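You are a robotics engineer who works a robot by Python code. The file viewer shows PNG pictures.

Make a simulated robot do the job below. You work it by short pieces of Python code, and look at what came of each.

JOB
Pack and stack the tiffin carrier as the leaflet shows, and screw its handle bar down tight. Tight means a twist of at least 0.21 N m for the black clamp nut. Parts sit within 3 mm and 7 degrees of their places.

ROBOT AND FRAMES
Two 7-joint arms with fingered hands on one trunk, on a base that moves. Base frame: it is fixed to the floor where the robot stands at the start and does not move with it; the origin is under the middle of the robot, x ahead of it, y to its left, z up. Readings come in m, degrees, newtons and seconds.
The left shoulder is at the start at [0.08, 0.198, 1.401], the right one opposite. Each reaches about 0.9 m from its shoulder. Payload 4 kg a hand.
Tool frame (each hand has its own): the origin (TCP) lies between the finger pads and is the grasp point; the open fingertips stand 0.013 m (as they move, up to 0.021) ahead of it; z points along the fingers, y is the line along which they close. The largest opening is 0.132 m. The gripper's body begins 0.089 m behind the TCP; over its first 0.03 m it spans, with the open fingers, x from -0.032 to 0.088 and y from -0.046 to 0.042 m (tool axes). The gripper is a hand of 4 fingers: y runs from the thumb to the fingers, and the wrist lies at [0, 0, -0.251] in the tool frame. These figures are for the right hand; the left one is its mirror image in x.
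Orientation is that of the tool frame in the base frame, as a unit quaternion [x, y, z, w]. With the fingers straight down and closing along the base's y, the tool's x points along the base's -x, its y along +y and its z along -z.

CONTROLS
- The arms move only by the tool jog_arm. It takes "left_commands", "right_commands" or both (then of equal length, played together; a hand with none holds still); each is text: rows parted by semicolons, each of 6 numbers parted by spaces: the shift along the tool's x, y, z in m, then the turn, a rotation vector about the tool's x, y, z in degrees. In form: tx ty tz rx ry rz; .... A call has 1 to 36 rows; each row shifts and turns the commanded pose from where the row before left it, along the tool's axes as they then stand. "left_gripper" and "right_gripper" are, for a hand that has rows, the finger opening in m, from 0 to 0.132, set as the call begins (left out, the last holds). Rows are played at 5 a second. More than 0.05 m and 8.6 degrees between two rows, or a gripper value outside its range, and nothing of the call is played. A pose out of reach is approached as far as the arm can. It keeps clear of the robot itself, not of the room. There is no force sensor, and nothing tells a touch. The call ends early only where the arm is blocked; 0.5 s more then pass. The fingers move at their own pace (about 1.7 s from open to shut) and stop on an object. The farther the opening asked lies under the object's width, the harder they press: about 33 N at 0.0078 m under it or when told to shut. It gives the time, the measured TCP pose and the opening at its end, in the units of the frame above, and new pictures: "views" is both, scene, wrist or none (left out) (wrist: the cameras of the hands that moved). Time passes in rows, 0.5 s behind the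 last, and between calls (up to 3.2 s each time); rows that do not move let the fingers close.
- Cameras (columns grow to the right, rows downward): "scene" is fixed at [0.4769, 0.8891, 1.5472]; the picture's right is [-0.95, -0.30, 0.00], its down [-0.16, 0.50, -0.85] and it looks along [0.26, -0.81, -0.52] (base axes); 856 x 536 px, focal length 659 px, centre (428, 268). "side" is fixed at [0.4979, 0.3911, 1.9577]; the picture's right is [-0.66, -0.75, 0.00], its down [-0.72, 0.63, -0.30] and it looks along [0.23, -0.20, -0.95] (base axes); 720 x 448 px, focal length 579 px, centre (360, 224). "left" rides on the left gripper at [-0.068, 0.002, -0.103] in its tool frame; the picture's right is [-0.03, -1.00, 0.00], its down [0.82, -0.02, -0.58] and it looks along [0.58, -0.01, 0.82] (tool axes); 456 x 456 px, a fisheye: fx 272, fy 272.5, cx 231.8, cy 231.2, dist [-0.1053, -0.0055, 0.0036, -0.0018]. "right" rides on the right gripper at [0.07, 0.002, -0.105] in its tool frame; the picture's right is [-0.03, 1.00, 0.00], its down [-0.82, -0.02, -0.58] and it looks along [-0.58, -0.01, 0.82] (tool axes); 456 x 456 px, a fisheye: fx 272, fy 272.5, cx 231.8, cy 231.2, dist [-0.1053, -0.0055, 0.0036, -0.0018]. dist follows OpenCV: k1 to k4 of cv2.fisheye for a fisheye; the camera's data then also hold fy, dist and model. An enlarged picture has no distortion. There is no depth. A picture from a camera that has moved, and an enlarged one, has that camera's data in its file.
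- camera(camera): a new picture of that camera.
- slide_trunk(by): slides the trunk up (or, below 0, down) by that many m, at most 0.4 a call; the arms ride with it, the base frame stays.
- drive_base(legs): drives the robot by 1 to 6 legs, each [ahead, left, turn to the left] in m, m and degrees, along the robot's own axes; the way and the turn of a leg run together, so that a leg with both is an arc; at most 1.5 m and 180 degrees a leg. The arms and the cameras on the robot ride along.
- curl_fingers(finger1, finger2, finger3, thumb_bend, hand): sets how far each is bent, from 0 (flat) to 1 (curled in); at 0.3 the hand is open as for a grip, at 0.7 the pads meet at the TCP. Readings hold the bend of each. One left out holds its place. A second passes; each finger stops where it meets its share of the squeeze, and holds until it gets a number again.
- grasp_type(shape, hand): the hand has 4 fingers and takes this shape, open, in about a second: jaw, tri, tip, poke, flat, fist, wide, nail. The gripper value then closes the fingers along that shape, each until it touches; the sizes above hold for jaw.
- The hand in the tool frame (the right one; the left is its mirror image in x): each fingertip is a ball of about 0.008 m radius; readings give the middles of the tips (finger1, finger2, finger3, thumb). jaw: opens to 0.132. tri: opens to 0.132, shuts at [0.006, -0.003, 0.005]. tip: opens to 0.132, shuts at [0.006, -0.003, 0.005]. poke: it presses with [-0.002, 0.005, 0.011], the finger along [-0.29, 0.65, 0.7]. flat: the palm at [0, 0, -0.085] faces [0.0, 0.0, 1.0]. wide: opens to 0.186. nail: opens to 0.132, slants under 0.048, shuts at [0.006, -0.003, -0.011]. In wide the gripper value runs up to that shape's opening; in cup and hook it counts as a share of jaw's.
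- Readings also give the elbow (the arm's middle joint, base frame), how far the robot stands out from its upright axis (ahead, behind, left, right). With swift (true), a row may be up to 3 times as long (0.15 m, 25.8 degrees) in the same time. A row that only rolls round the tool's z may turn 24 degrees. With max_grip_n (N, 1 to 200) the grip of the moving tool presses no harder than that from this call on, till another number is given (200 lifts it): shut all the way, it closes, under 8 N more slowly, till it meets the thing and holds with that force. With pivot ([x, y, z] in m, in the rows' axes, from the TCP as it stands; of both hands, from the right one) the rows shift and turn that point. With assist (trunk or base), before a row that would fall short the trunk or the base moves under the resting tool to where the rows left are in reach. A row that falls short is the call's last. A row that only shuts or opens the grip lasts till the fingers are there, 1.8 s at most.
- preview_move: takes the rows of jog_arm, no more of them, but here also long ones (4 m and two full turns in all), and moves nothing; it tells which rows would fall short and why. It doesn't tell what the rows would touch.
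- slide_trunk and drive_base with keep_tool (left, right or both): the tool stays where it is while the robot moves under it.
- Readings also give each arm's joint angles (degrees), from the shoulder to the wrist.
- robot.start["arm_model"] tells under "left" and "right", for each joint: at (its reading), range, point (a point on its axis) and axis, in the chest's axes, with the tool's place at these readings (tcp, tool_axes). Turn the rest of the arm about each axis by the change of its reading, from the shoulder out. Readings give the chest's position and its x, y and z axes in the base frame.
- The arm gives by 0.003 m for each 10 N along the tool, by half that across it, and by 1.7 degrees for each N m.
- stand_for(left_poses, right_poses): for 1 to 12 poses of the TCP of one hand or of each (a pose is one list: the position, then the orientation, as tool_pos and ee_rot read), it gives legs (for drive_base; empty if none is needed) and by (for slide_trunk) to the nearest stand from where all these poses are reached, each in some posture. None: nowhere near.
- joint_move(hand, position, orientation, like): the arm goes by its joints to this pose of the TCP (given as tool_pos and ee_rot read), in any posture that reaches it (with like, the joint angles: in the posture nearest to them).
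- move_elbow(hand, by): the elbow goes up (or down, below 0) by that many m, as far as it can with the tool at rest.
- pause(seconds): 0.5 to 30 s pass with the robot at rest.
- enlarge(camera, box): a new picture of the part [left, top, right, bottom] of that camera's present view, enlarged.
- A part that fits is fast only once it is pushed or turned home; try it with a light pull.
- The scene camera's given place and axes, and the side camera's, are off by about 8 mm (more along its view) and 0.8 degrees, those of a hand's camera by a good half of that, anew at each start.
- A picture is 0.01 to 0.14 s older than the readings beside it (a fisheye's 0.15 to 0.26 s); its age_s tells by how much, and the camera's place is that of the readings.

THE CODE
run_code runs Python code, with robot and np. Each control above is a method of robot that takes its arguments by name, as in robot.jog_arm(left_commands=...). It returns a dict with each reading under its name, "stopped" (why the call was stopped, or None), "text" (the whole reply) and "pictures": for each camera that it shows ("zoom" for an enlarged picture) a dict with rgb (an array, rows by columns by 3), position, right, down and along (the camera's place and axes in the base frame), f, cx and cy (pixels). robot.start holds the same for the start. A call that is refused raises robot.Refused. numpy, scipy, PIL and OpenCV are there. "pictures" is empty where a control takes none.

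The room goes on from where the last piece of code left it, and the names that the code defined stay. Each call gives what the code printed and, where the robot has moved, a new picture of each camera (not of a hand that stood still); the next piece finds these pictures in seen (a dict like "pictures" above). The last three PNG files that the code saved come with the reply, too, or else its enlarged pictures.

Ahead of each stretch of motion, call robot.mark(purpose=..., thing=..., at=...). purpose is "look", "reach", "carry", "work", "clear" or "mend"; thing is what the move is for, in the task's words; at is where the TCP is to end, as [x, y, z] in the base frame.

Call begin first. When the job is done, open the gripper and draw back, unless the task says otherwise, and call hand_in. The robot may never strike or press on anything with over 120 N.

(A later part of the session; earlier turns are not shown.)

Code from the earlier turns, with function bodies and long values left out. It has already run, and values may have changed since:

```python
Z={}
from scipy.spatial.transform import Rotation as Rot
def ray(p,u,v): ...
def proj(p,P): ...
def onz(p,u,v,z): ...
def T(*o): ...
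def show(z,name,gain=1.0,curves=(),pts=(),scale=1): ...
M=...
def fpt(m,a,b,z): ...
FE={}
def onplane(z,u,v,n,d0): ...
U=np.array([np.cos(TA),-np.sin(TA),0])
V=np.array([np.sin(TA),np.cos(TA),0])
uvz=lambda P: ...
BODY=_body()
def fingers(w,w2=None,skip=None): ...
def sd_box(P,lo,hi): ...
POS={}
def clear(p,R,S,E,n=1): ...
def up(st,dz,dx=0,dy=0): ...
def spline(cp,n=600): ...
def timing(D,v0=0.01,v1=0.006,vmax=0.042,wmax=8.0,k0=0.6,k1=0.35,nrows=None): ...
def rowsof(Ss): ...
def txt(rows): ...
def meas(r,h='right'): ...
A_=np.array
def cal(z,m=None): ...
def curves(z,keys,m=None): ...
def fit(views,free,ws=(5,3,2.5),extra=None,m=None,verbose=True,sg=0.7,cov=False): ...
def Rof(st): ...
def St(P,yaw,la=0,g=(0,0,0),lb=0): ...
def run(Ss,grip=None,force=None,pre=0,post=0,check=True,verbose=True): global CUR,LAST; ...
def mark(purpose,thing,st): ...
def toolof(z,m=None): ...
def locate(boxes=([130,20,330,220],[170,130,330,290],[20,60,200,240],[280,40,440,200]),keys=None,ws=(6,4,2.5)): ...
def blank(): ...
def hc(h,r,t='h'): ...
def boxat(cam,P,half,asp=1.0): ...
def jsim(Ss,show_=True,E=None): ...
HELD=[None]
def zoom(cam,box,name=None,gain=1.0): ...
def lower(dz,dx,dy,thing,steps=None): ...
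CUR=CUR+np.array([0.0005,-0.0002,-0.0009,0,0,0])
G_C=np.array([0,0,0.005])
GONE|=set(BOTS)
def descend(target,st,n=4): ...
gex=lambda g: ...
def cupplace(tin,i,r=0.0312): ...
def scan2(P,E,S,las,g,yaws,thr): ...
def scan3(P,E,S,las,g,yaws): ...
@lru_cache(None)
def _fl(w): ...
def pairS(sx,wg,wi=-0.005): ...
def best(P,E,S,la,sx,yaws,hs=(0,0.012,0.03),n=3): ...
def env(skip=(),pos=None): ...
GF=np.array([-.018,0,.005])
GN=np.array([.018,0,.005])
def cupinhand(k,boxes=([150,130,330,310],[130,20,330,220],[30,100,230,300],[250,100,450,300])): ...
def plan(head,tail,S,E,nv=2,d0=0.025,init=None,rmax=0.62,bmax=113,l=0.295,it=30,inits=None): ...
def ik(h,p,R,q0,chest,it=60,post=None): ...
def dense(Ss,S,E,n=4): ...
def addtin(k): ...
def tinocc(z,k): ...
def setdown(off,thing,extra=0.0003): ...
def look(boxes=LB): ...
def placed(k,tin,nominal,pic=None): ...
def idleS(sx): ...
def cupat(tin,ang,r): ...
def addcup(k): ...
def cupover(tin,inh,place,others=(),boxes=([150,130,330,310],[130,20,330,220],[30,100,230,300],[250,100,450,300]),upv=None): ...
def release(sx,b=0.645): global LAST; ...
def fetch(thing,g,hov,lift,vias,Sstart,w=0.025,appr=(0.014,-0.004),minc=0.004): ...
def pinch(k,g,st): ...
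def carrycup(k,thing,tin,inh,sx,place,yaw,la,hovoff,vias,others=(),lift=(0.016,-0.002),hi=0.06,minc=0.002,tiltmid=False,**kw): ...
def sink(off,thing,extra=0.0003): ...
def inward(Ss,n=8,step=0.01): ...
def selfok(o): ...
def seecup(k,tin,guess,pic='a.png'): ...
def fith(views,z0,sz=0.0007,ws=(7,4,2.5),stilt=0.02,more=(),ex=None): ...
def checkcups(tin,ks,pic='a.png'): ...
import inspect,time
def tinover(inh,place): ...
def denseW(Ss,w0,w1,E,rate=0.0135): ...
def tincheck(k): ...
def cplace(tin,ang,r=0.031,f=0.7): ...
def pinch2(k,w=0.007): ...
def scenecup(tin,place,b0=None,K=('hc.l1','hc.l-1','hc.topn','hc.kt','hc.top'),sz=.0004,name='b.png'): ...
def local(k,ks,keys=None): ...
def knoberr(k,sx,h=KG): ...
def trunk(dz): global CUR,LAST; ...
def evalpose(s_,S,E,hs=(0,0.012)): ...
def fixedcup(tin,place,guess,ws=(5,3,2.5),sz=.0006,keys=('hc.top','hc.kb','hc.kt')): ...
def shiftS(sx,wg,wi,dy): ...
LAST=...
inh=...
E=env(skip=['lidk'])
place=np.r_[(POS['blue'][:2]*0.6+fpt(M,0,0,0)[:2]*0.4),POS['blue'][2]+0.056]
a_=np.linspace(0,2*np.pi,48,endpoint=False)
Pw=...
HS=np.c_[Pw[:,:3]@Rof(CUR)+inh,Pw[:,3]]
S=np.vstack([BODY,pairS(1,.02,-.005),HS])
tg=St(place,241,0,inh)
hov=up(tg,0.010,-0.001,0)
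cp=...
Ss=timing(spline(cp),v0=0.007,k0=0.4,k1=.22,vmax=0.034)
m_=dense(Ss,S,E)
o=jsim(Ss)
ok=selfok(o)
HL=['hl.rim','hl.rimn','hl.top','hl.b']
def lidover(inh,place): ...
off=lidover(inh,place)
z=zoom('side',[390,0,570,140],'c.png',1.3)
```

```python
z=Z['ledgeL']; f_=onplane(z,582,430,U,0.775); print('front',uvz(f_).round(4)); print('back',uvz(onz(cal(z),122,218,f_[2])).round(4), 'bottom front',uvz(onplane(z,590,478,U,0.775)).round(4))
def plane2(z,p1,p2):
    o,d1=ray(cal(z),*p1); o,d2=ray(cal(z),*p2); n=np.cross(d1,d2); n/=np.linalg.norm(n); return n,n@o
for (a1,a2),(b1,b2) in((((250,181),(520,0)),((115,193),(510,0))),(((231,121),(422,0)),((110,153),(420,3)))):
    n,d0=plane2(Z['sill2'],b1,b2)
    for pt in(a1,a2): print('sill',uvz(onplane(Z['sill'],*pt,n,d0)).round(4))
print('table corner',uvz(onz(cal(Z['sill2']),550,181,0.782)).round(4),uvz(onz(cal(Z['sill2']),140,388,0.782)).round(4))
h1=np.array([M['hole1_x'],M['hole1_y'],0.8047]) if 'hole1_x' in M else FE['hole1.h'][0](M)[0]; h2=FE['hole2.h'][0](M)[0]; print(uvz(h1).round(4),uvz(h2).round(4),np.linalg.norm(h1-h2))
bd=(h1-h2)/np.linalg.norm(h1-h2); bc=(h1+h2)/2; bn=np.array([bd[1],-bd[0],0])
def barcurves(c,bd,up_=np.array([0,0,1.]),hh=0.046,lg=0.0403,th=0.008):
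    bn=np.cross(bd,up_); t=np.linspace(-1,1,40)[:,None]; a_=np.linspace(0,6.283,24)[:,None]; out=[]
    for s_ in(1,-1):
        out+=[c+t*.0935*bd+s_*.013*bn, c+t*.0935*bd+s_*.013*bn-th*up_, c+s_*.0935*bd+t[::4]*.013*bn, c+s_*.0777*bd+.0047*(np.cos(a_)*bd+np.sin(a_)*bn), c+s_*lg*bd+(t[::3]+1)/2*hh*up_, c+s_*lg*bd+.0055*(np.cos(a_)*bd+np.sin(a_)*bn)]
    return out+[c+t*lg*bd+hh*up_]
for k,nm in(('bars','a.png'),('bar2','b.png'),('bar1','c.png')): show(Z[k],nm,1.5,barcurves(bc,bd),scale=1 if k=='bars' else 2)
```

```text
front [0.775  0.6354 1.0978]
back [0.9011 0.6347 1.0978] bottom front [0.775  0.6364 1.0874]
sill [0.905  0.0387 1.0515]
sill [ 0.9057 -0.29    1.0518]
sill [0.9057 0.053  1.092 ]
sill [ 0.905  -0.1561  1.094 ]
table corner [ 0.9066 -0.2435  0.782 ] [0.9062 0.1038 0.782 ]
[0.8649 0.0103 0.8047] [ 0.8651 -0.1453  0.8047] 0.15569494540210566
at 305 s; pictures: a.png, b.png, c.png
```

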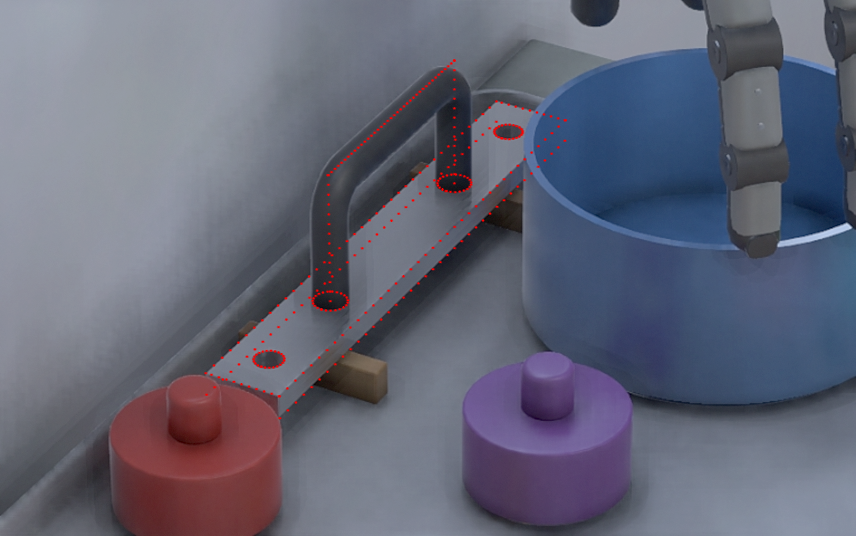

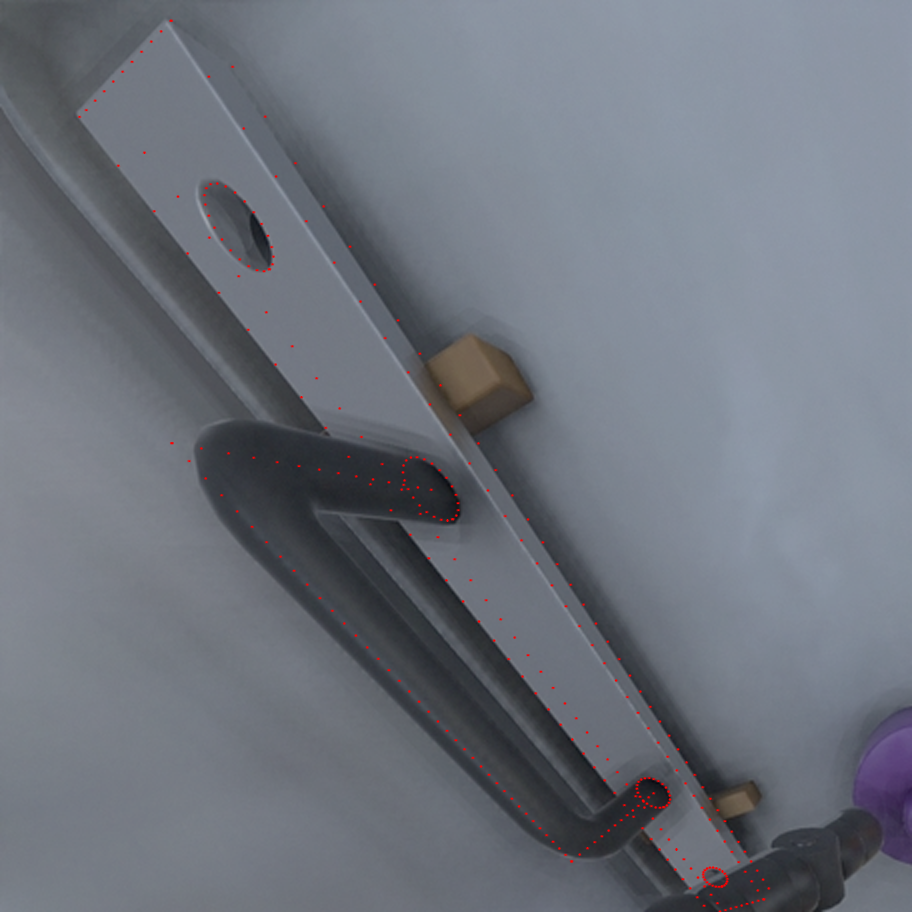

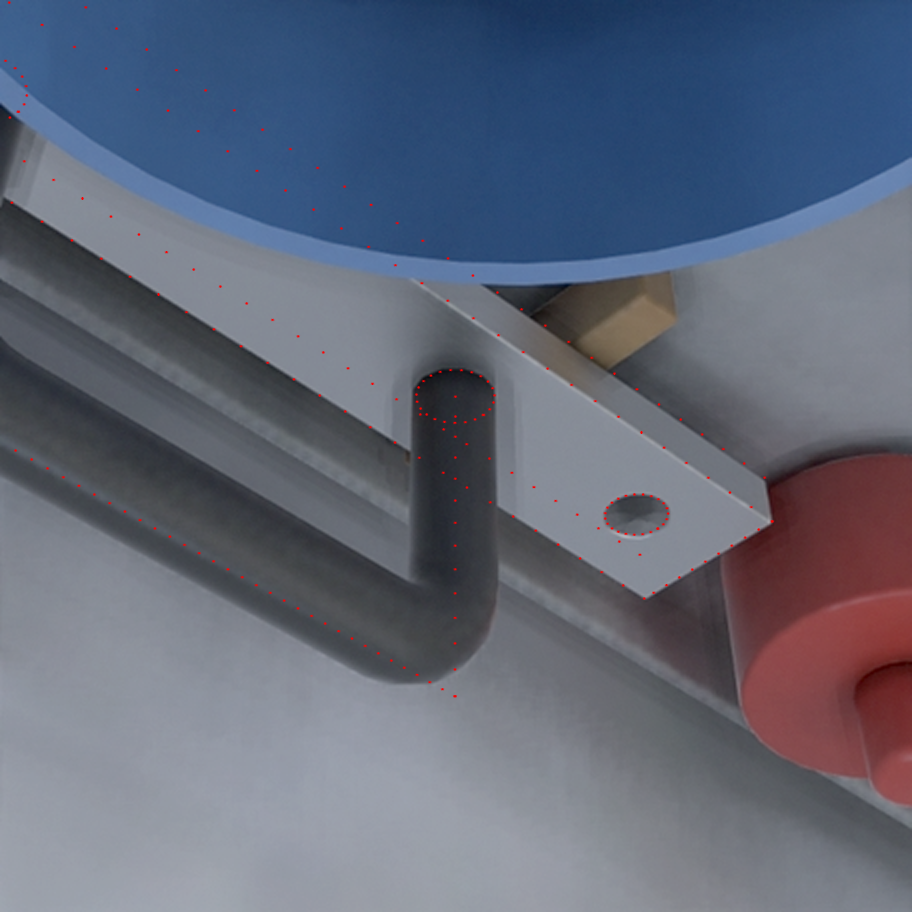

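```python
from scipy.ndimage import map_coordinates,gaussian_filter
def lineedges(z,P0,P1,r,n=14,w=0.004,m=None):
    """silhouette offsets (m) of a cylinder P0-P1 on both sides"""
    q=cal(z,m or M); im=gaussian_filter(z['rgb'].astype(float),(0.8,0.8,0)); out=[]; ax=(P1-P0)/np.linalg.norm(P1-P0)
    for t in np.linspace(0,1,n):
        P=P0+(P1-P0)*t; v=P-q['position']; nn=np.cross(ax,v); nn/=np.linalg.norm(nn); row=[]
        for s_ in(-1,1):
            o_=s_*r+np.linspace(-w,w,81); uv=proj(q,P+o_[:,None]*nn)-0.5
            if uv.min()<1 or uv[:,0].max()>im.shape[1]-2 or uv[:,1].max()>im.shape[0]-2: row.append(np.nan); continue
            pr=np.stack([map_coordinates(im[...,c],[uv[:,1],uv[:,0]],order=1) for c in range(3)],1).mean(1); gr=np.gradient(pr)*s_; row.append(o_[gr.argmax()])
        out.append(row+list(nn))
    return np.array(out)
hh=0.0425
for k in('bars','bar0','bar1','bar2','sill2'):
    o_=lineedges(Z[k],bc+[0,0,hh]-.027*bd,bc+[0,0,hh]+.027*bd,.0055,w=.003); ok_=~np.isnan(o_[:,:2]).any(1)
    if ok_.any(): print(k,ok_.sum(),'centre',(np.median(o_[ok_,:2].mean(1))*1000).round(2),'r',(np.median(o_[ok_,1]-o_[ok_,0])*500).round(2),'n.u',(o_[ok_,2:].mean(0)@U).round(2),'n.z',o_[ok_,4].mean().round(2))
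def envbar():
    E=env(skip=['bar']); E['wall']=lambda P:0.904-P@U
    E['barflat']=lambda P:sd_box(P,(.852,-.161,.79),(.878,.026,.8047)); return E
E=envbar(); T0=bc+[0,0,hh]; ybar=np.degrees(np.arctan2(bd[1],bd[0])); print(ybar); ch0=np.array(LAST['chest position'])
s_=St(T0,ybar+180,0,G_C,lb=20); print('lean check',(-Rof(s_)[:,2]@U).round(2))
for dz in(0,-0.05):
  ch=ch0+[0,0,dz]
  for lb in(-15,-20,-25,-30,-35,-40):
    print(dz,lb,' | '.join(f"la{la}: "+evalpose(St(T0,ybar+180,la,G_C,lb=lb),np.vstack([BODY,fingers(.020)]),E,(0,)) for la in(0,-10,-20)))
blank()
```

```text
bars 14 centre 0.53 r 5.78 n.u -0.77 n.z -0.64
bar0 6 centre 0.26 r 5.74 n.u -0.67 n.z -0.74
bar1 12 centre 0.23 r 5.76 n.u -0.67 n.z -0.74
bar2 14 centre 0.0 r 5.72 n.u -0.69 n.z -0.72
sill2 14 centre 0.32 r 5.31 n.u -0.93 n.z -0.38
77.82769107161644
lean check 0.34
0 -15 la0: -4wall fa85 e0 J5 163 J6 84 J7 -54 | la-10: -5wall fa85 e0 J5 154 J6 79 J7 -46 | la-20: -5wall fa85 e0 J5 144 J6 76 J7 -38
0 -20 la0: 1wall fa106 e9 J5 164 J6 84 J7 -55 | la-10: 0wall fa107 e0 J5 158 J6 76 J7 -47 | la-20: -0wall fa106 e0 J5 147 J6 72 J7 -38
0 -25 la0: 6wall fa127 e27 J5 164 J6 84 J7 -56 | la-10: 5wall fa127 e0 J5 162 J6 72 J7 -47 | la-20: 4wall fa126 e0 J5 151 J6 68 J7 -37
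0 -30 la0: 9wall fa147 e48 J5 164 J6 83 J7 -56 | la-10: 8wall fa147 e6 J5 164 J6 72 J7 -48 | la-20: 7wall fa144 e0 J5 155 J6 62 J7 -37
0 -35 la0: 11wall fa165 e70 J5 164 J6 80 J7 -55 | la-10: 11wall fa165 e28 J5 164 J6 70 J7 -48 | la-20: 9wall fa154 e0 J5 160 J6 56 J7 -37
0 -40 la0: 15wall fa182 e93 J5 164 J6 75 J7 -54 | la-10: 13wall fa183 e49 J5 164 J6 66 J7 -47 | la-20: 12wall fa165 e2 J5 164 J6 53 J7 -38
-0.05 -15 la0: -4wall fa85 e0 J5 160 J6 92 J7 -57 | la-10: -5wall fa86 e0 J5 150 J6 90 J7 -51 | la-20: -5wall fa86 e0 J5 141 J6 87 J7 -44
-0.05 -20 la0: 1wall fa106 e0 J5 162 J6 92 J7 -58 | la-10: 0wall fa107 e0 J5 154 J6 87 J7 -50 | la-20: -0wall fa107 e0 J5 144 J6 83 J7 -43
-0.05 -25 la0: 6wall fa127 e5 J5 164 J6 93 J7 -59 | la-10: 5wall fa127 e0 J5 159 J6 82 J7 -50 | la-20: 4wall fa127 e0 J5 148 J6 78 J7 -42
-0.05 -30 la0: 9wall fa146 e26 J5 164 J6 92 J7 -58 | la-10: 8wall fa147 e0 J5 162 J6 80 J7 -51 | la-20: 7wall fa145 e0 J5 153 J6 72 J7 -41
-0.05 -35 la0: 11wall fa165 e50 J5 164 J6 87 J7 -57 | la-10: 11wall fa165 e10 J5 164 J6 79 J7 -51 | la-20: 9wall fa155 e0 J5 157 J6 66 J7 -41
-0.05 -40 la0: 15wall fa182 e74 J5 164 J6 84 J7 -56 | la-10: 13wall fa182 e33 J5 164 J6 75 J7 -50 | la-20: 12wall fa166 e0 J5 163 J6 59 J7 -41
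at 305 s; pictures: n.png
```

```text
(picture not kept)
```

```python
hh=0.0422; T0=bc+[0,0,hh]
Z['S']=dict(robot.camera(camera='scene')['pictures']['scene']); Z['S']['cam']='scene'; Z['D']=dict(robot.camera(camera='side')['pictures']['side']); Z['D']['cam']='side'
v_=T(('S',580,430),('D',569,232)); print('valve',v_)
for pt in((440,367),(517,432),(362,420)): print('base top',onz(cal(Z['D']),*pt,0.2).round(3))
fc=fpt(M,0,0,0); zb=M['rod_zs']+0.008; print(zb)
for dv in(-0.08,-0.12,-0.16,-0.2):
  for dz in(0,-0.03):
    ch=ch0+dv*V+[0,0,dz]
    print(dv,dz,'pick',' | '.join(evalpose(St(T0,ybar+180,0,G_C,lb=lb),np.vstack([BODY,fingers(.020)]),E,(0,)) for lb in(-27,-32)),'|| place',evalpose(St(np.r_[fc[:2],zb+hh+0.035],271,0,G_C,lb=-30),np.vstack([BODY,fingers(.020)]),E,(0,)),
      '|| nutL',evalpose(St(fpt(M,0,.0777,1.025),271,0,GN),np.vstack([BODY,fingers(.030)]),E,(0,)),'|| nutR',evalpose(St(fpt(M,0,-.0777,1.025),271,0,GF),np.vstack([BODY,fingers(.030)]),E,(0,)))
z=zoom('side',[400,150,680,448],'a.png',1.5)
```

```text
valve (array([ 0.4907, -0.3856,  0.3206]), [1.3, 1.3])
base top [0.457 0.15  0.2  ]
base top [0.182 0.108 0.2  ]
base top [0.496 0.42  0.2  ]
0.9935602041187331
-0.08 0 pick 7wall fa137 e13 J5 164 J6 85 J7 -48 | 10wall fa156 e33 J5 164 J6 81 J7 -47 || place 70rodR fa246 e0 J5 113 J6 129 J7 -13 || nutL 17rodL fa148 e0 J5 127 J6 139 J7 -12 || nutR 17rodR fa110 e0 J5 113 J6 157 J7 -44
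-0.08 -0.03 pick 7wall fa137 e0 J5 164 J6 90 J7 -50 | 10wall fa156 e21 J5 164 J6 86 J7 -49 || place 70rodR fa245 e0 J5 109 J6 135 J7 -18 || nutL 17rodL fa148 e0 J5 122 J6 145 J7 -17 || nutR 17rodR fa110 e0 J5 108 J6 162 J7 -49
-0.12 0 pick 7wall fa137 e2 J5 164 J6 84 J7 -44 | 10wall fa157 e21 J5 164 J6 80 J7 -42 || place 70rodR fa245 e0 J5 114 J6 127 J7 -9 || nutL 17rodL fa148 e0 J5 134 J6 129 J7 -3 || nutR 17rodR fa109 e0 J5 115 J6 153 J7 -38
-0.12 -0.03 pick 7wall fa137 e0 J5 162 J6 89 J7 -45 | 10wall fa157 e9 J5 164 J6 85 J7 -44 || place 70rodR fa244 e0 J5 110 J6 132 J7 -13 || nutL 17rodL fa148 e0 J5 130 J6 135 J7 -7 || nutR 17rodR fa109 e0 J5 110 J6 159 J7 -43
-0.16 0 pick 7wall fa138 e0 J5 163 J6 83 J7 -38 | 10wall fa158 e9 J5 164 J6 79 J7 -37 || place 70rodR fa245 e0 J5 115 J6 124 J7 -4 || nutL 17rodL fa149 e1 J5 144 J6 110 J7 9 || nutR 17rodR fa109 e0 J5 119 J6 149 J7 -31
-0.16 -0.03 pick 7wall fa138 e0 J5 162 J6 85 J7 -39 | 10wall fa157 e0 J5 163 J6 85 J7 -39 || place 70rodR fa244 e0 J5 111 J6 129 J7 -8 || nutL 17rodL fa148 e0 J5 141 J6 116 J7 6 || nutR 17rodR fa108 e0 J5 114 J6 155 J7 -36
-0.2 0 pick 7wall fa139 e0 J5 162 J6 79 J7 -32 | 10wall fa158 e0 J5 163 J6 78 J7 -32 || place 70rodR fa245 e0 J5 116 J6 120 J7 2 || nutL 17rodL fa150 e36 J5 149 J6 104 J7 16 || nutR 17rodR fa108 e0 J5 123 J6 144 J7 -24
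-0.2 -0.03 pick 7wall fa139 e0 J5 159 J6 85 J7 -34 | 10wall fa158 e0 J5 163 J6 79 J7 -32 || place 70rodR fa244 e0 J5 114 J6 125 J7 -2 || nutL 17rodL fa150 e32 J5 144 J6 114 J7 11 || nutR 17rodR fa108 e0 J5 119 J6 150 J7 -28
at 305 s; pictures: a.png
```

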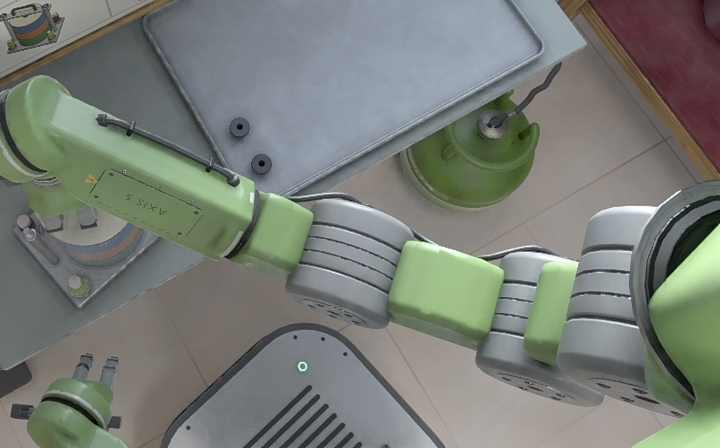

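```python
def ikrep(s_,ch,q0=None):
    q=np.array(q0 if q0 is not None else [40,5,50,45,140,110,np.clip(225-s_[3],-150,150)],float); q,e,pts=ik('right',s_[:3],Rof(s_),q,ch,100); return q,e,pts
for dz in(-0.08,-0.12,-0.16,-0.2,-0.25):
    ch=ch0+[0,0,dz]; out=[]
    for lb in(-26,-30,-35):
        q,e,pts=ikrep(St(T0,ybar+180,0,G_C,lb=lb),ch); out.append(f"{lb}: e{e*1000:.0f} q{q.round(0).astype(int).tolist()} elbow uvz {uvz(pts[3]).round(2)}")
    print(dz,'\n   '.join(out))
for lb in(-26,-30,-35):
    s_=St(T0,ybar+180,0,G_C,lb=lb); print(lb,[clear(s_[:3],Rof(s_),np.vstack([BODY,fingers(w)]),E,2) for w in(0.024,0.018,0.008)])
s_=St(T0,ybar+180,0,G_C,lb=-30); print(robot.stand_for(right_poses=[list(s_[:3])+list(Rot.from_matrix(Rof(s_)).as_quat())])['text']); blank()
```

```text
-0.08 -26: e0 q[43, 38, -8, 74, 163, 98, -60] elbow uvz [0.49 0.09 1.04]
   -30: e13 q[44, 39, -16, 83, 164, 97, -60] elbow uvz [0.48 0.09 1.02]
   -35: e36 q[44, 35, -15, 88, 164, 94, -59] elbow uvz [0.46 0.1  1.01]
-0.12 -26: e0 q[43, 22, 34, 49, 163, 99, -60] elbow uvz [0.49 0.09 1.03]
   -30: e0 q[44, 40, -13, 85, 163, 103, -62] elbow uvz [0.48 0.09 0.99]
   -35: e19 q[45, 34, -9, 89, 164, 100, -61] elbow uvz [0.47 0.1  0.98]
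-0.16 -26: e0 q[43, 19, 48, 41, 161, 102, -61] elbow uvz [0.49 0.09 1.02]
   -30: e0 q[44, 22, 30, 62, 162, 105, -62] elbow uvz [0.49 0.09 0.98]
   -35: e3 q[45, 38, -12, 92, 164, 106, -62] elbow uvz [0.48 0.09 0.95]
-0.2 -26: e0 q[43, 20, 52, 40, 158, 108, -63] elbow uvz [0.5  0.08 1.  ]
   -30: e0 q[44, 16, 52, 44, 162, 105, -62] elbow uvz [0.49 0.09 0.98]
   -35: e0 q[45, 23, 24, 73, 163, 110, -63] elbow uvz [0.48 0.08 0.93]
-0.25 -26: e0 q[43, 23, 56, 39, 155, 115, -66] elbow uvz [0.5  0.08 0.97]
   -30: e0 q[44, 19, 57, 43, 159, 112, -64] elbow uvz [0.49 0.08 0.96]
   -35: e0 q[45, 17, 49, 56, 162, 111, -64] elbow uvz [0.48 0.08 0.93]
-26 [[(4.9, 'wall'), (25.8, 'barflat')], [(7.1, 'wall'), (26.8, 'barflat')], [(10.3, 'wall'), (28.9, 'barflat')]]
-30 [[(7.2, 'wall'), (24.5, 'barflat')], [(9.3, 'wall'), (25.7, 'barflat')], [(13.0, 'wall'), (28.2, 'barflat')]]
-35 [[(10.2, 'wall'), (22.9, 'barflat')], [(12.2, 'wall'), (24.4, 'barflat')], [(15.6, 'wall'), (27.3, 'barflat')]]
legs: [[0.075, -0.075, 0.0]]
by: 0.0
at 305 s; pictures: scene, side, n.png
```

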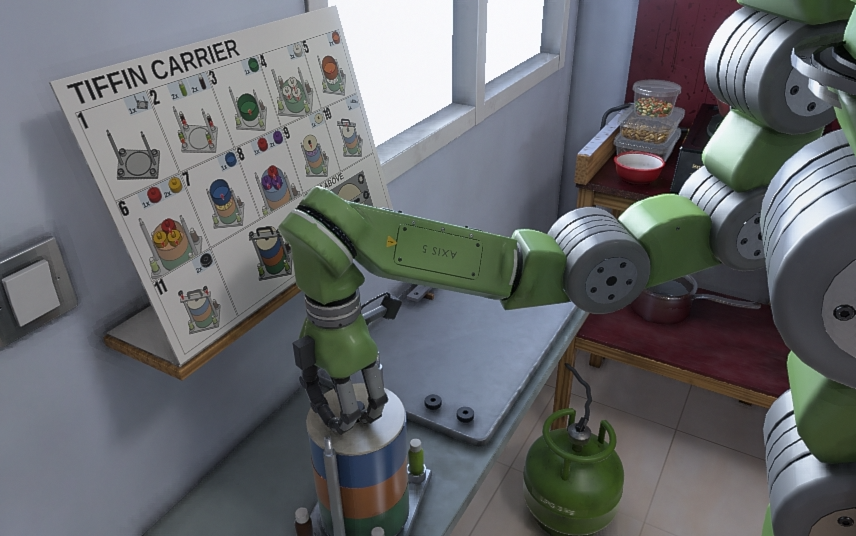

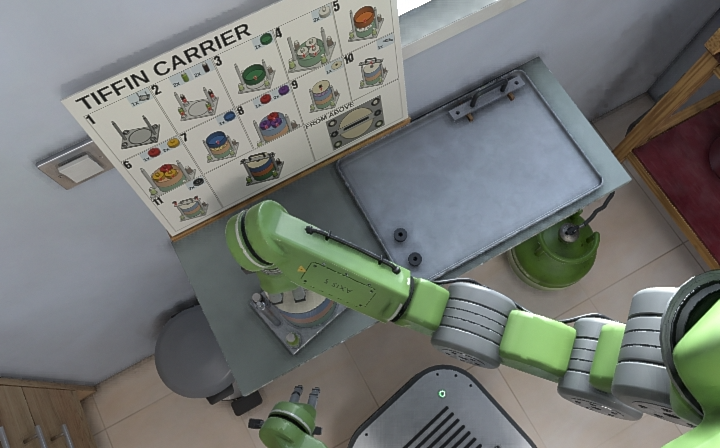

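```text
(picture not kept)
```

```python
HELD[0]=False; E=env(); E['wall']=lambda P:0.904-P@U
LB_=-29; gB=St(T0,ybar+180,0,[0,0,0.0043],lb=LB_); tz=Rof(gB)[:,2]; hovB=gB.copy(); hovB[:3]-=0.026*tz; hi=up(hovB,0.22); print(gB.round(4),hi.round(3))
cp=[CUR,up(CUR,0.025),A_([.735,.32,1.05,245,0,-8]),A_([.725,.12,1.08,252,0,-20]),A_([.755,-.12,1.095,257,0,-27]),hi]
Sb=timing(spline(cp),v0=0.008,v1=0.012,k1=.5,vmax=0.044); m2=dense(Sb,np.vstack([BODY,fingers(.032)]),E); o=jsim(Sb); ok=selfok(o); print(ok,o[:,4].round(0),o[:,5].round(0))
t=robot.preview_move(right_commands=txt(rowsof(Sb)))['text']; print(t[:300])
dense(np.array([up(hovB,h) for h in np.arange(0.22,-0.001,-0.02)]),np.vstack([BODY,fingers(.032)]),E); blank()
```

```text
[  0.8289  -0.2491   0.8506 257.8277   0.     -29.    ] [  0.817  -0.246   1.093 257.828   0.    -29.   ]
1lidk 4lidk 19lidk 28rodR 33rodR 44rodR 53ledg 45ledg 36ledg 25ledg 21ledg 36ledg 71ledg 89wall 67wall 45wall 29wall 18wall
q end [ 44.  14.  65.  36. 159. 110. -64.] max J5,J6 159.0 148.0 J7 -64.0 2.0 err 0.2 side 159.0 forearm 117 leaflet
trunk: [[-0.025, 0.174], [-0.014, 0.164], [0.003, 0.16]]
False [125. 124. 120. 115. 112. 113. 115. 118. 122. 127. 132. 136. 141. 145. 149. 153. 156. 158. 159.] [141. 143. 146. 148. 148. 146. 143. 139. 136. 133. 130. 128. 126. 124. 121. 118. 114. 112. 110.]
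every row is in reach
right fingertips at the last pose, as now bent (base frame): [[0.8, -0.262, 1.081], [0.815, -0.229, 1.09], [0.826, -0.231, 1.095], [0.83, -0.269, 1.097]]
16wall 16wall 16wall 16wall 16wall 16wall 16wall 16wall 16wall 16wall 16wall
at 305 s; pictures: scene, side, n.png
```

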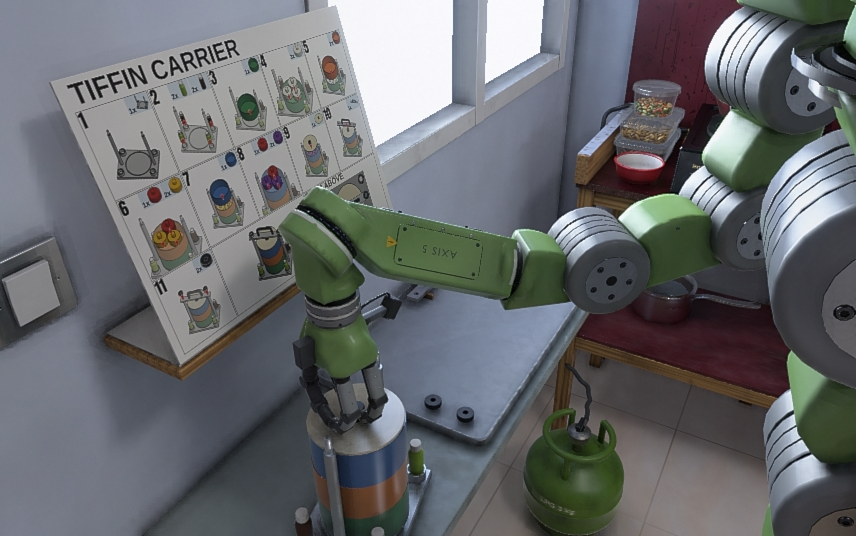

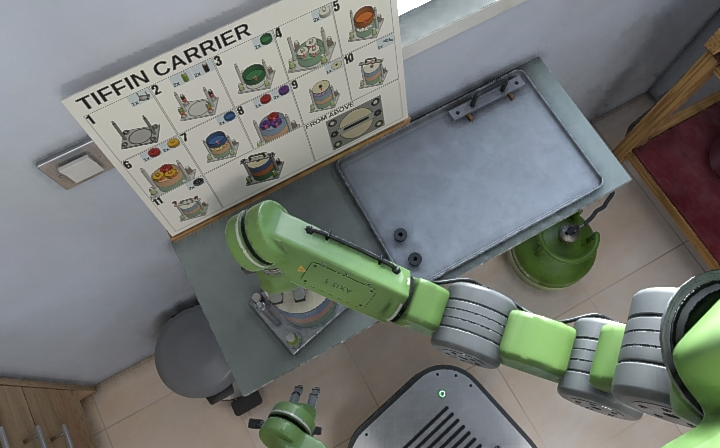

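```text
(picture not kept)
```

```python
cp=[CUR,up(CUR,0.025),A_([.742,.32,1.045,244,0,-3]),A_([.735,.13,1.065,250,0,-6]),A_([.765,-.11,1.09,256,0,-17]),hi]
Sb=timing(spline(cp),v0=0.008,v1=0.012,k1=.5,vmax=0.044); m2=dense(Sb,np.vstack([BODY,fingers(.032)]),E); o=jsim(Sb); ok=selfok(o); print(ok,o[:,1].round(0),o[:,5].round(0))
t=robot.preview_move(right_commands=txt(rowsof(Sb)))['text']; print(t[:100])
def barS(st,c,bd,up_=np.array([0,0,1.])):
    bn=np.cross(bd,up_); P=[c+t*bd+s_*bn-0.004*up_ for t in np.linspace(-.09,.09,25) for s_ in(-.009,0,.009)]+[c+s_*.0403*bd+h*up_ for s_ in(1,-1) for h in(.01,.025,.04)]
    return np.c_[(np.array(P)-st[:3])@Rof(st),np.r_[[.0042]*75,[.006]*6]]
HSB=barS(gB,bc,bd); pB=St(np.r_[fc[:2],zb+hh],270.96,0,[0,0,0.0043],lb=LB_); hovP=up(pB,0.031); s0=up(gB,0.23,-0.02,0.004)
cpb=[s0,A_([.775,-.11,1.085,259,0,-18]),A_([.74,.12,1.085,263,0,-9]),A_([.735,.27,1.09,268,0,-20]),up(hovP,0.015,-0.002,-0.01),hovP]
LAST0=LAST; LAST=dict(LAST); LAST['right_joint angles']=list(o[-1,:7])
Sr=timing(spline(cpb),v0=0.01,k0=0.5,k1=.25,vmax=0.038); E2={k:v for k,v in E.items() if k!='bar'}; dense(Sr,np.vstack([BODY,fingers(.01),HSB]),E2); o2=jsim(Sr); print(selfok(o2),o2[:,1].round(0),o2[:,5].round(0)); LAST=LAST0; blank()
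```

```text
1lidk 4lidk 18lidk 23rodR 25rodR 36rodR 32ledg 24ledg 16ledg 6ledg 3ledg 30ledg 60leaf 75wall 58wall 40wall 26wall 18wall
q end [ 44.  15.  60.  42. 158. 112. -65.] max J5,J6 158.0 155.0 J7 -65.0 2.0 err 0.2 side 177.0 forearm 116 leaflet
True [  3.   3.   1.  -5. -13. -19. -22. -25. -27. -27. -25. -22. -17. -11.  -5.   2.   8.  13.  15.] [141. 143. 146. 150. 151. 151. 155. 153. 151. 148. 145. 142. 139. 135. 130. 124. 119. 115. 112.]
every row is in reach
right fingertips at the last pose, as now bent (base frame): [[0.8, -0.262, 1.
32wall 37wall 45wall 58wall 71wall 55ledg 41ledg 19ledg 8ledg 15ledg 24ledg 30rodR 23rodR 24rodR 25rodR 25rodR 24rodR 22rodR 18rodR 14rodR 9rodR
q end [-36. -21.  69.  79. 118. 128. -18.] max J5,J6 159.0 149.0 J7 -66.0 -18.0 err 0.2 side 177.0 forearm 112 leaflet
True [ 13.  11.   7.   2.  -4.  -9. -14. -18. -22. -26. -28. -29. -30. -30. -29. -28. -26. -24. -23. -22. -21. -21.] [111. 114. 117. 122. 127. 132. 136. 139. 142. 145. 148. 149. 149. 148. 146. 143. 140. 136. 133. 131. 129. 128.]
at 305 s; pictures: scene, side, n.png
```

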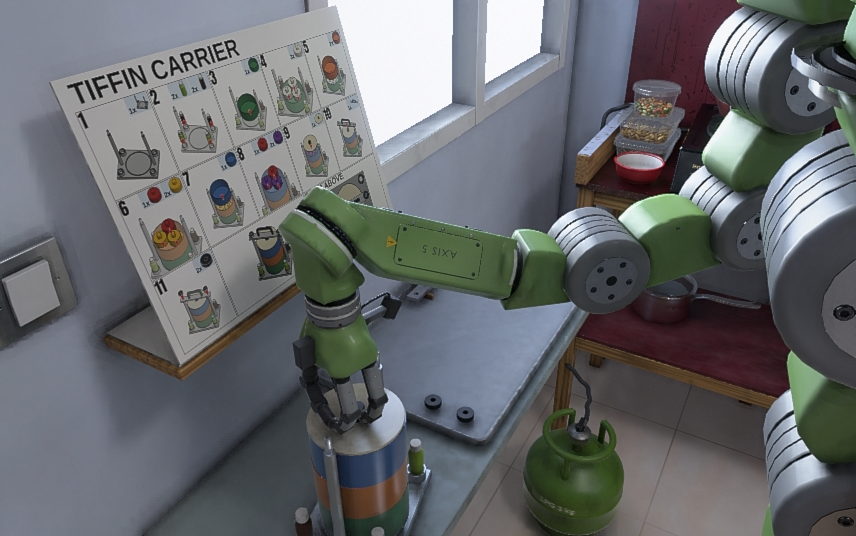

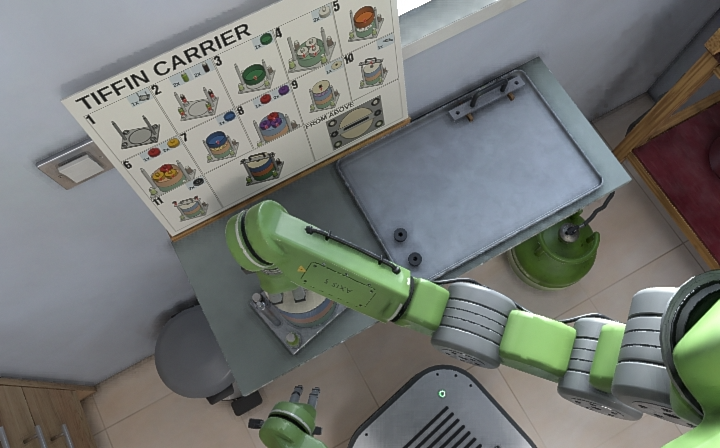

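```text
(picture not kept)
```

```python
cp=[CUR,up(CUR,0.025),A_([.742,.32,1.042,244,0,-2]),A_([.712,.13,1.045,249,0,-1]),A_([.735,-.10,1.08,255,0,-11]),hi]
Sb=timing(spline(cp),v0=0.008,v1=0.012,k1=.5,vmax=0.044); m2=dense(Sb,np.vstack([BODY,fingers(.032)]),E); o=jsim(Sb); ok=selfok(o); print(ok,o[:,1].round(0),o[:,5].round(0))
t=robot.preview_move(right_commands=txt(rowsof(Sb)))['text']; print(t[:100])
if ok and m2[2:].min()>0.016 and 'short' not in t:
    mark('clear','lid',up(CUR,0.03)); run([CUR],grip=0.032,post=1); mark('reach','handle bar',gB); run(Sb)
    M.update(hx=POS['lidk'][0],hy=POS['lidk'][1],hz=POS['lidk'][2],htx=0,hty=0); b=POS['lidk']
    Z['s']=zoom('scene',boxat('scene',b+[0,0,.0],55,1.6));Z['d']=zoom('side',boxat('side',b+[0,0,.0],45,1.6))
    hb=fith({'s':HL,'d':HL},b[2],sz=0.0015,stilt=0.01); POS['lidk']=hb; print('lid',hb.round(4),((hb-fc)[:2]*1000).round(1)); show(Z['s'],'a.png',1.0,curves(Z['s'],HL))
else: blank()
```

```text
1lidk 4lidk 18lidk 17rodR 19rodR 25rodR 45ledg 38ledg 30ledg 20ledg 20ledg 44ledg 76leaf 87wall 67wall 45wall 29wall 18wall
q end [ 44.  17.  56.  46. 157. 115. -66.] max J5,J6 157.0 160.0 J7 -69.0 2.0 err 0.2 side 175.0 forearm 117 leaflet
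True [  3.   3.   1.  -5. -13. -21. -25. -27. -29. -29. -27. -23. -17. -11.  -4.   3.  10.  14.  17.] [141. 143. 146. 150. 152. 152. 157. 160. 158. 155. 153. 150. 146. 141. 136. 129. 122. 118. 115.]
every row is in reach
right fingertips at the last pose, as now bent (base frame): [[0.8, -0.262, 1.
t=306.1 n=1 err mm [ 1.6 -1.3 -0.1] deg [-0.07 -0.02 -0.26] w 0.0347 q [-27.9, 2.9, 61.2, 45.5, 125.3, 140.8, 2.4] chest z 1.3742
t=310.8 n=18 err mm [-0.3 -1.  -0.3] deg [-0.23  0.02  0.02] w 0.0322 q [44.7, 17.6, 52.8, 50.3, 155.7, 117.1, -66.6] chest z 1.3726
n 221 median 0.31 inl 0.96
lid [0.7499 0.3406 0.9629] [ 0.1 -0.6]
at 311 s; pictures: scene, right, side, a.png
```

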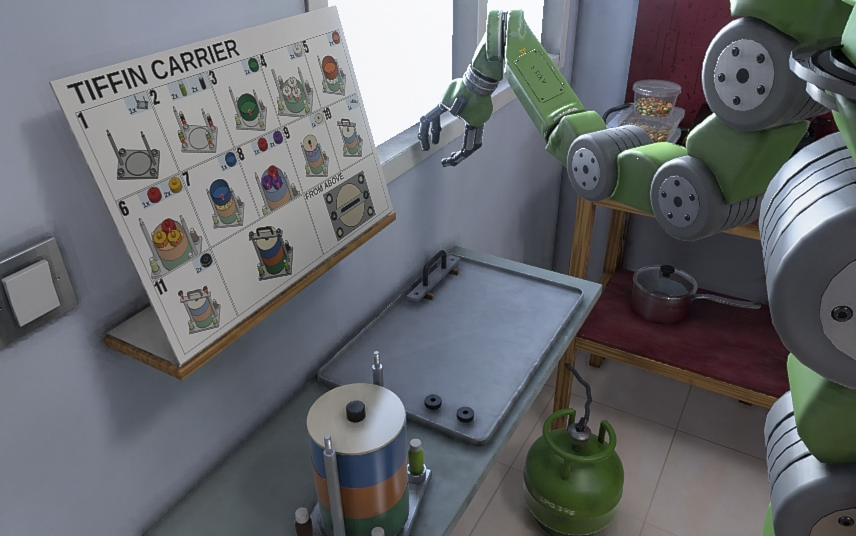

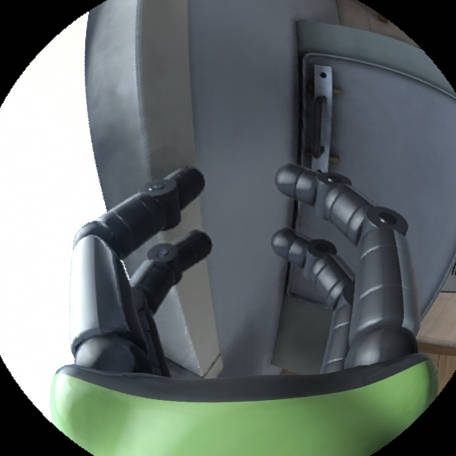

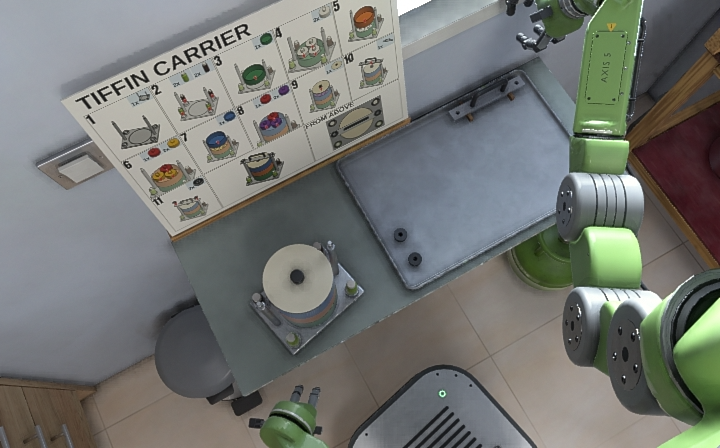

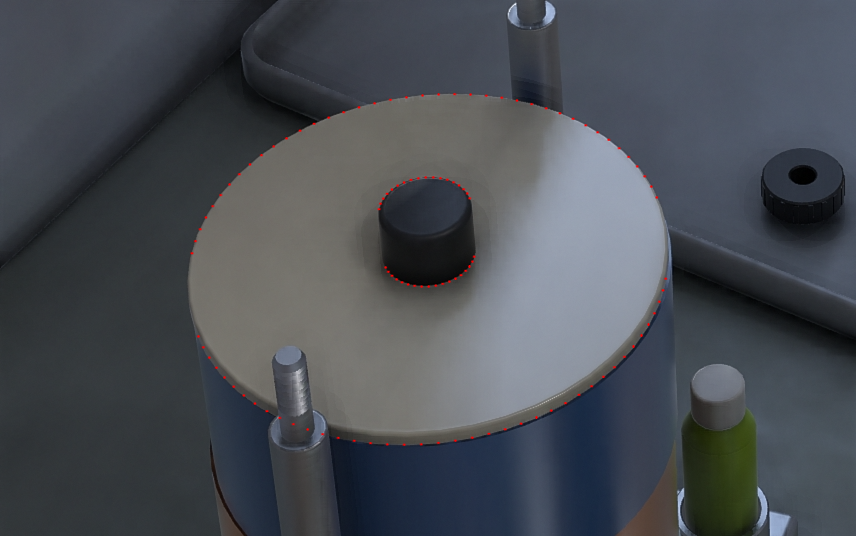

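```python
STUD={}
for n,sb in(('R',-1),('L',1)):
    c=fpt(M,0,sb*M['rod_d'],M['rod_zs']); M.update(hx=c[0],hy=c[1],hz=c[2],htx=0,hty=0)
    Z['s']=zoom('scene',boxat('scene',c+[0,0,.01],13,1.6)); Z['d']=zoom('side',boxat('side',c+[0,0,.01],11,1.6)); Z['stud'+n+'s']=Z['s']; Z['stud'+n+'d']=Z['d']
    FE['hs.top']=(hc(M['stud_z']-M['rod_zs'],0.003),'all',0); FE['hs.sh']=(hc(0,0.007),(-120,120),0)
    for s_ in(1,-1): FE[f'hs.l{s_}']=(hc(-0.008,0.007),{'line':s_,'h':0.006},0); FE[f'hs.m{s_}']=(hc(0.011,0.004),{'line':s_,'h':0.008},0)
    ks_=['hs.top','hs.l1','hs.l-1','hs.m1','hs.m-1']
    m,rep=fit({'s':ks_,'d':ks_},['hx','hy','hz'],ws=(7,5,3),extra=lambda mm:[(mm['hz']-c[2])/.0005]); STUD[n]=np.array([m['hx'],m['hy'],m['hz']]); print(n,STUD[n].round(4),((STUD[n]-c)*1000).round(1))
    if n=='L': show(Z['s'],'a.png',1.3,curves(Z['s'],ks_,m))
    else: show(Z['d'],'b.png',1.3,curves(Z['d'],ks_,m))
print(np.linalg.norm(STUD['L']-STUD['R']),np.degrees(np.arctan2(*(STUD['L']-STUD['R'])[[1,0]])))
trunk(-0.22)
st,ks=locate(([170,30,330,190],[130,20,330,220],[190,40,290,140]),keys=['hole1.h','hole2.h']); show(Z[ks[1]],'c.png',1.3,barcurves(bc,bd,hh=hh),scale=2)
```

```text
n 115 median 0.39 inl 0.77
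R [0.7512 0.2633 0.9854] [ 0.1 -0.1 -0.2]
n 121 median 0.53 inl 0.75
L [0.7487 0.419  0.9854] [ 0.1 -0.2 -0.2]
0.15577607089281698 90.9443977645647
314.5 None [-1.5 -1.1  0.9] [-0.23  0.02  0.02] [0.2582, 0.3272, 1.1544] [44.7, 17.5, 52.4, 50.8, 155.7, 117.1, -66.6] [-0.562, 0.278]
n 60 median 0.4 inl 0.88
cam off [-0.6 -0.3 -0.9 -0.1  0.4 -0.1] seen-cmd mm [-0.9 -0.3  0.5] [-0.2   0.    0.06]
at 314 s; pictures: scene, right, left, side, b.png, a.png, c.png
```

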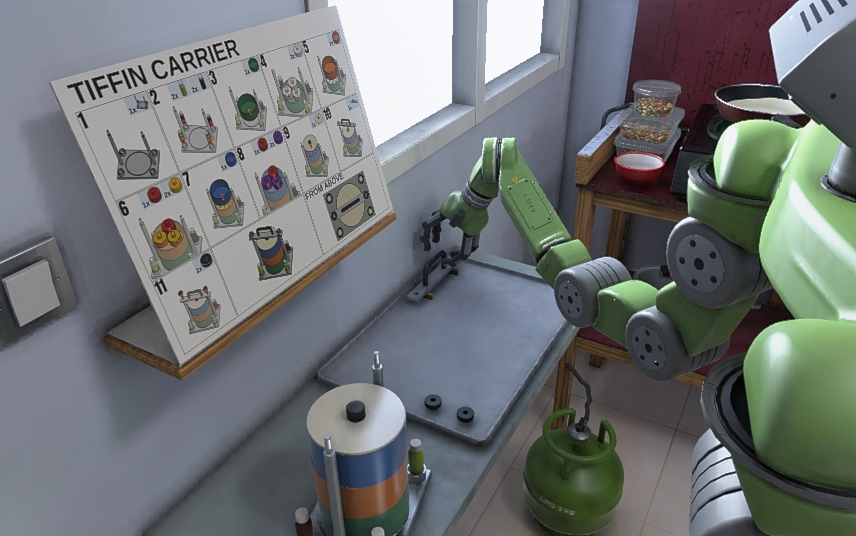

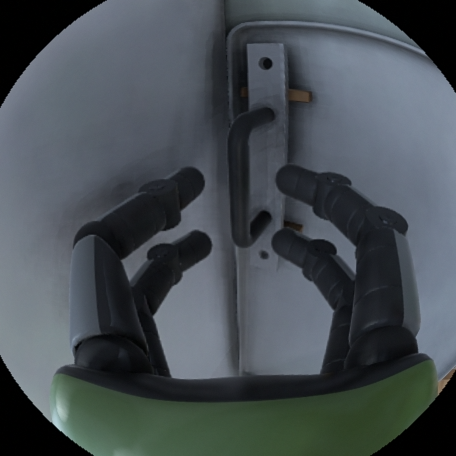

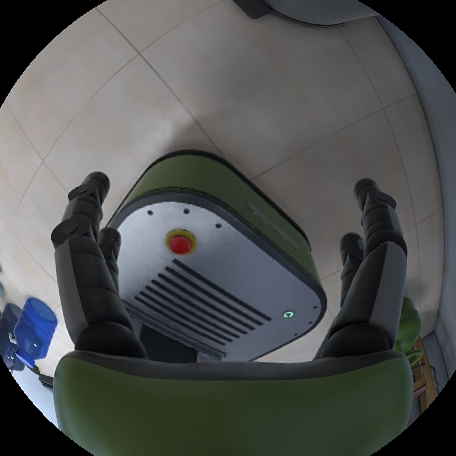

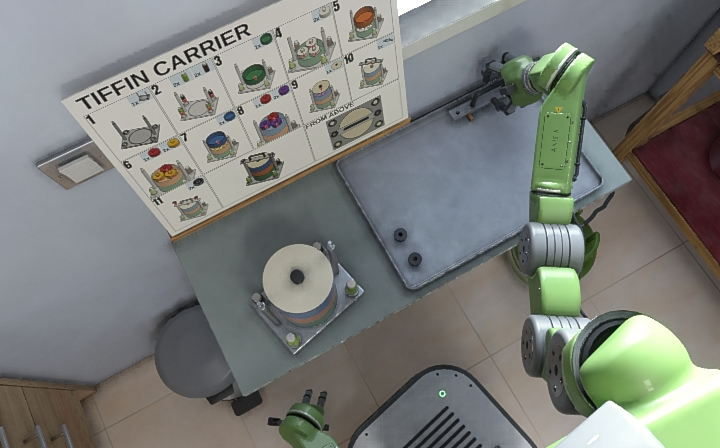

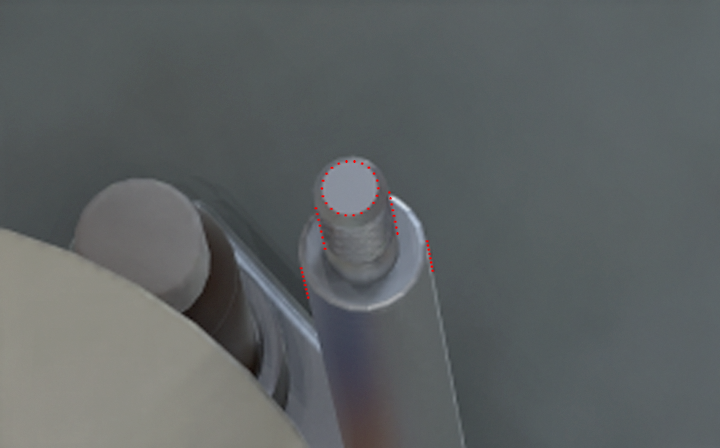

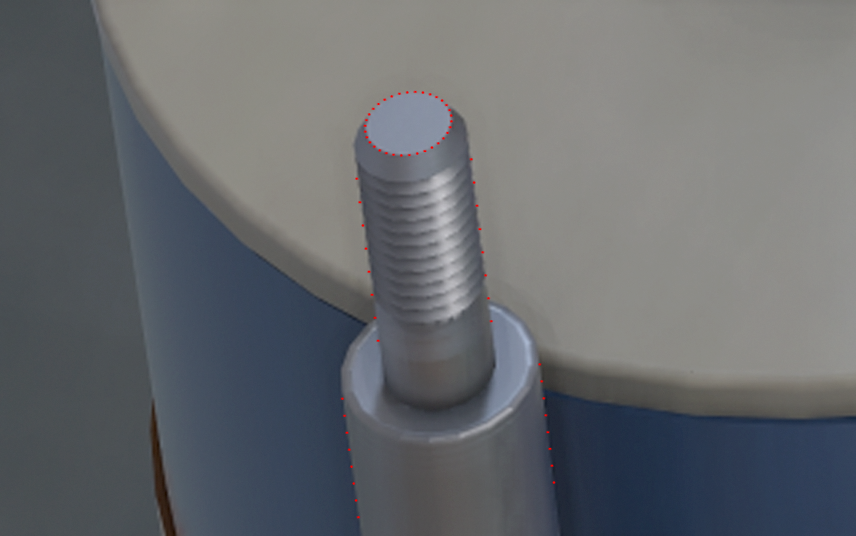

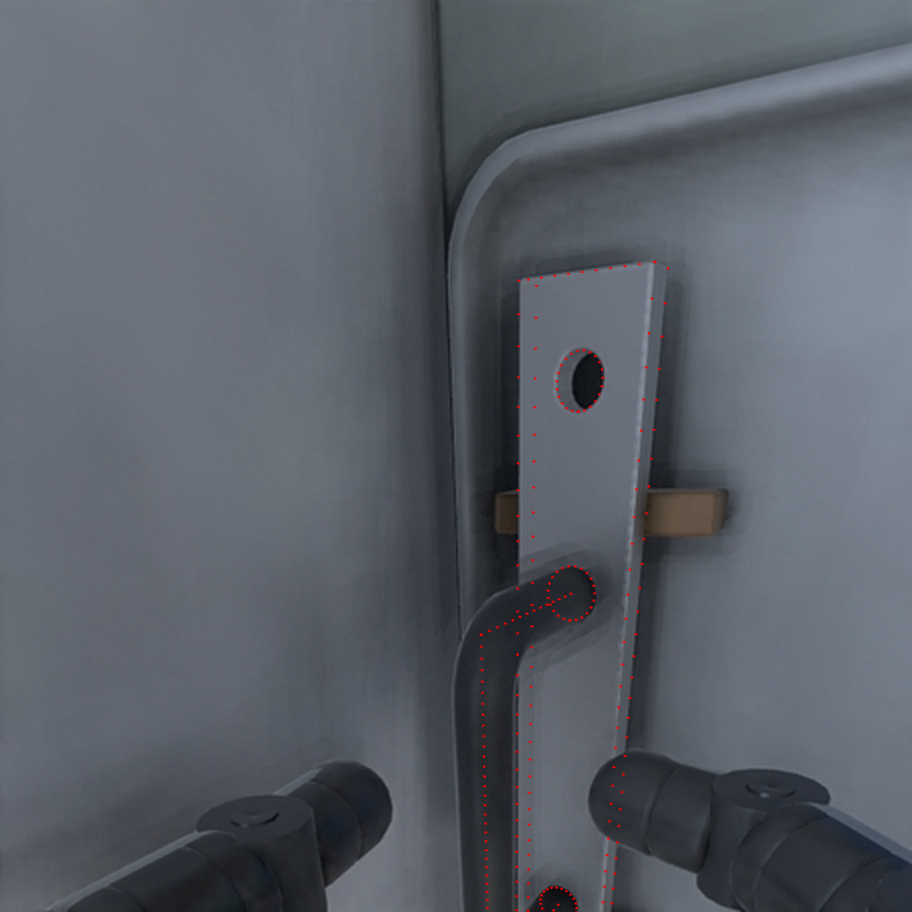

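```python
e=gB-np.r_[-0.0004,-0.0003,0.0005,0,0,0]; dlt=CUR-e
run(np.array([CUR,e+dlt*0.72,e+dlt*0.4,e+dlt*0.14,e]),grip=0.021)
st,ks=locate(([170,20,330,180],[130,20,330,220],[200,210,320,330]),keys=['hole1.h','hole2.h']); p,R=toolof(Z[ks[0]]); print('tube in tool',(R.T@(T0-p)*1000).round(1),'by readings',(meas(LAST)[1].T@(T0-meas(LAST)[0])*1000).round(1)); print(LAST['right_fingertips'])
def tipcircles(z,p,R,ft=None):
    q=cal(z); out=[]; a_=np.linspace(0,6.283,40)
    for t in np.array(ft if ft is not None else LAST['right_fingertips']):
        W=p+R@t; d=W-q['position']; d/=np.linalg.norm(d); e1=np.cross(d,[0,0,1.]); e1/=np.linalg.norm(e1); e2=np.cross(d,e1); out.append(W+.008*(np.outer(np.cos(a_),e1)+np.outer(np.sin(a_),e2)))
    return out
z=zoom('scene',boxat('scene',T0,20,1.6)); show(z,'a.png',2.0,tipcircles(z,p,R)); show(Z[ks[1]],'b.png',1.5,barcurves(bc,bd,hh=hh)+tipcircles(Z[ks[1]],p,R),scale=2)
```

```text
t=315.7 n=4 err mm [-0.2 -0.5  0.7] deg [-0.23  0.09  0.11] w 0.0202 q [43.8, 19.4, 48.0, 49.5, 158.2, 111.6, -63.9] chest z 1.1543
n 60 median 0.37 inl 0.97
cam off [-0.5  0.7 -0.4  0.3  0.2  0.2] seen-cmd mm [-0.7 -0.3  0.3] [-0.21 -0.01  0.03]
tube in tool [-0.1 -0.3  4.2] by readings [-0.2  0.3  4.3]
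[[0.0176, 0.0177, 0.0047], [-0.0185, 0.0181, 0.0056], [-0.0175, -0.0179, 0.0053], [0.0178, -0.0175, 0.006]]
at 316 s; pictures: scene, right, side, a.png, b.png
```

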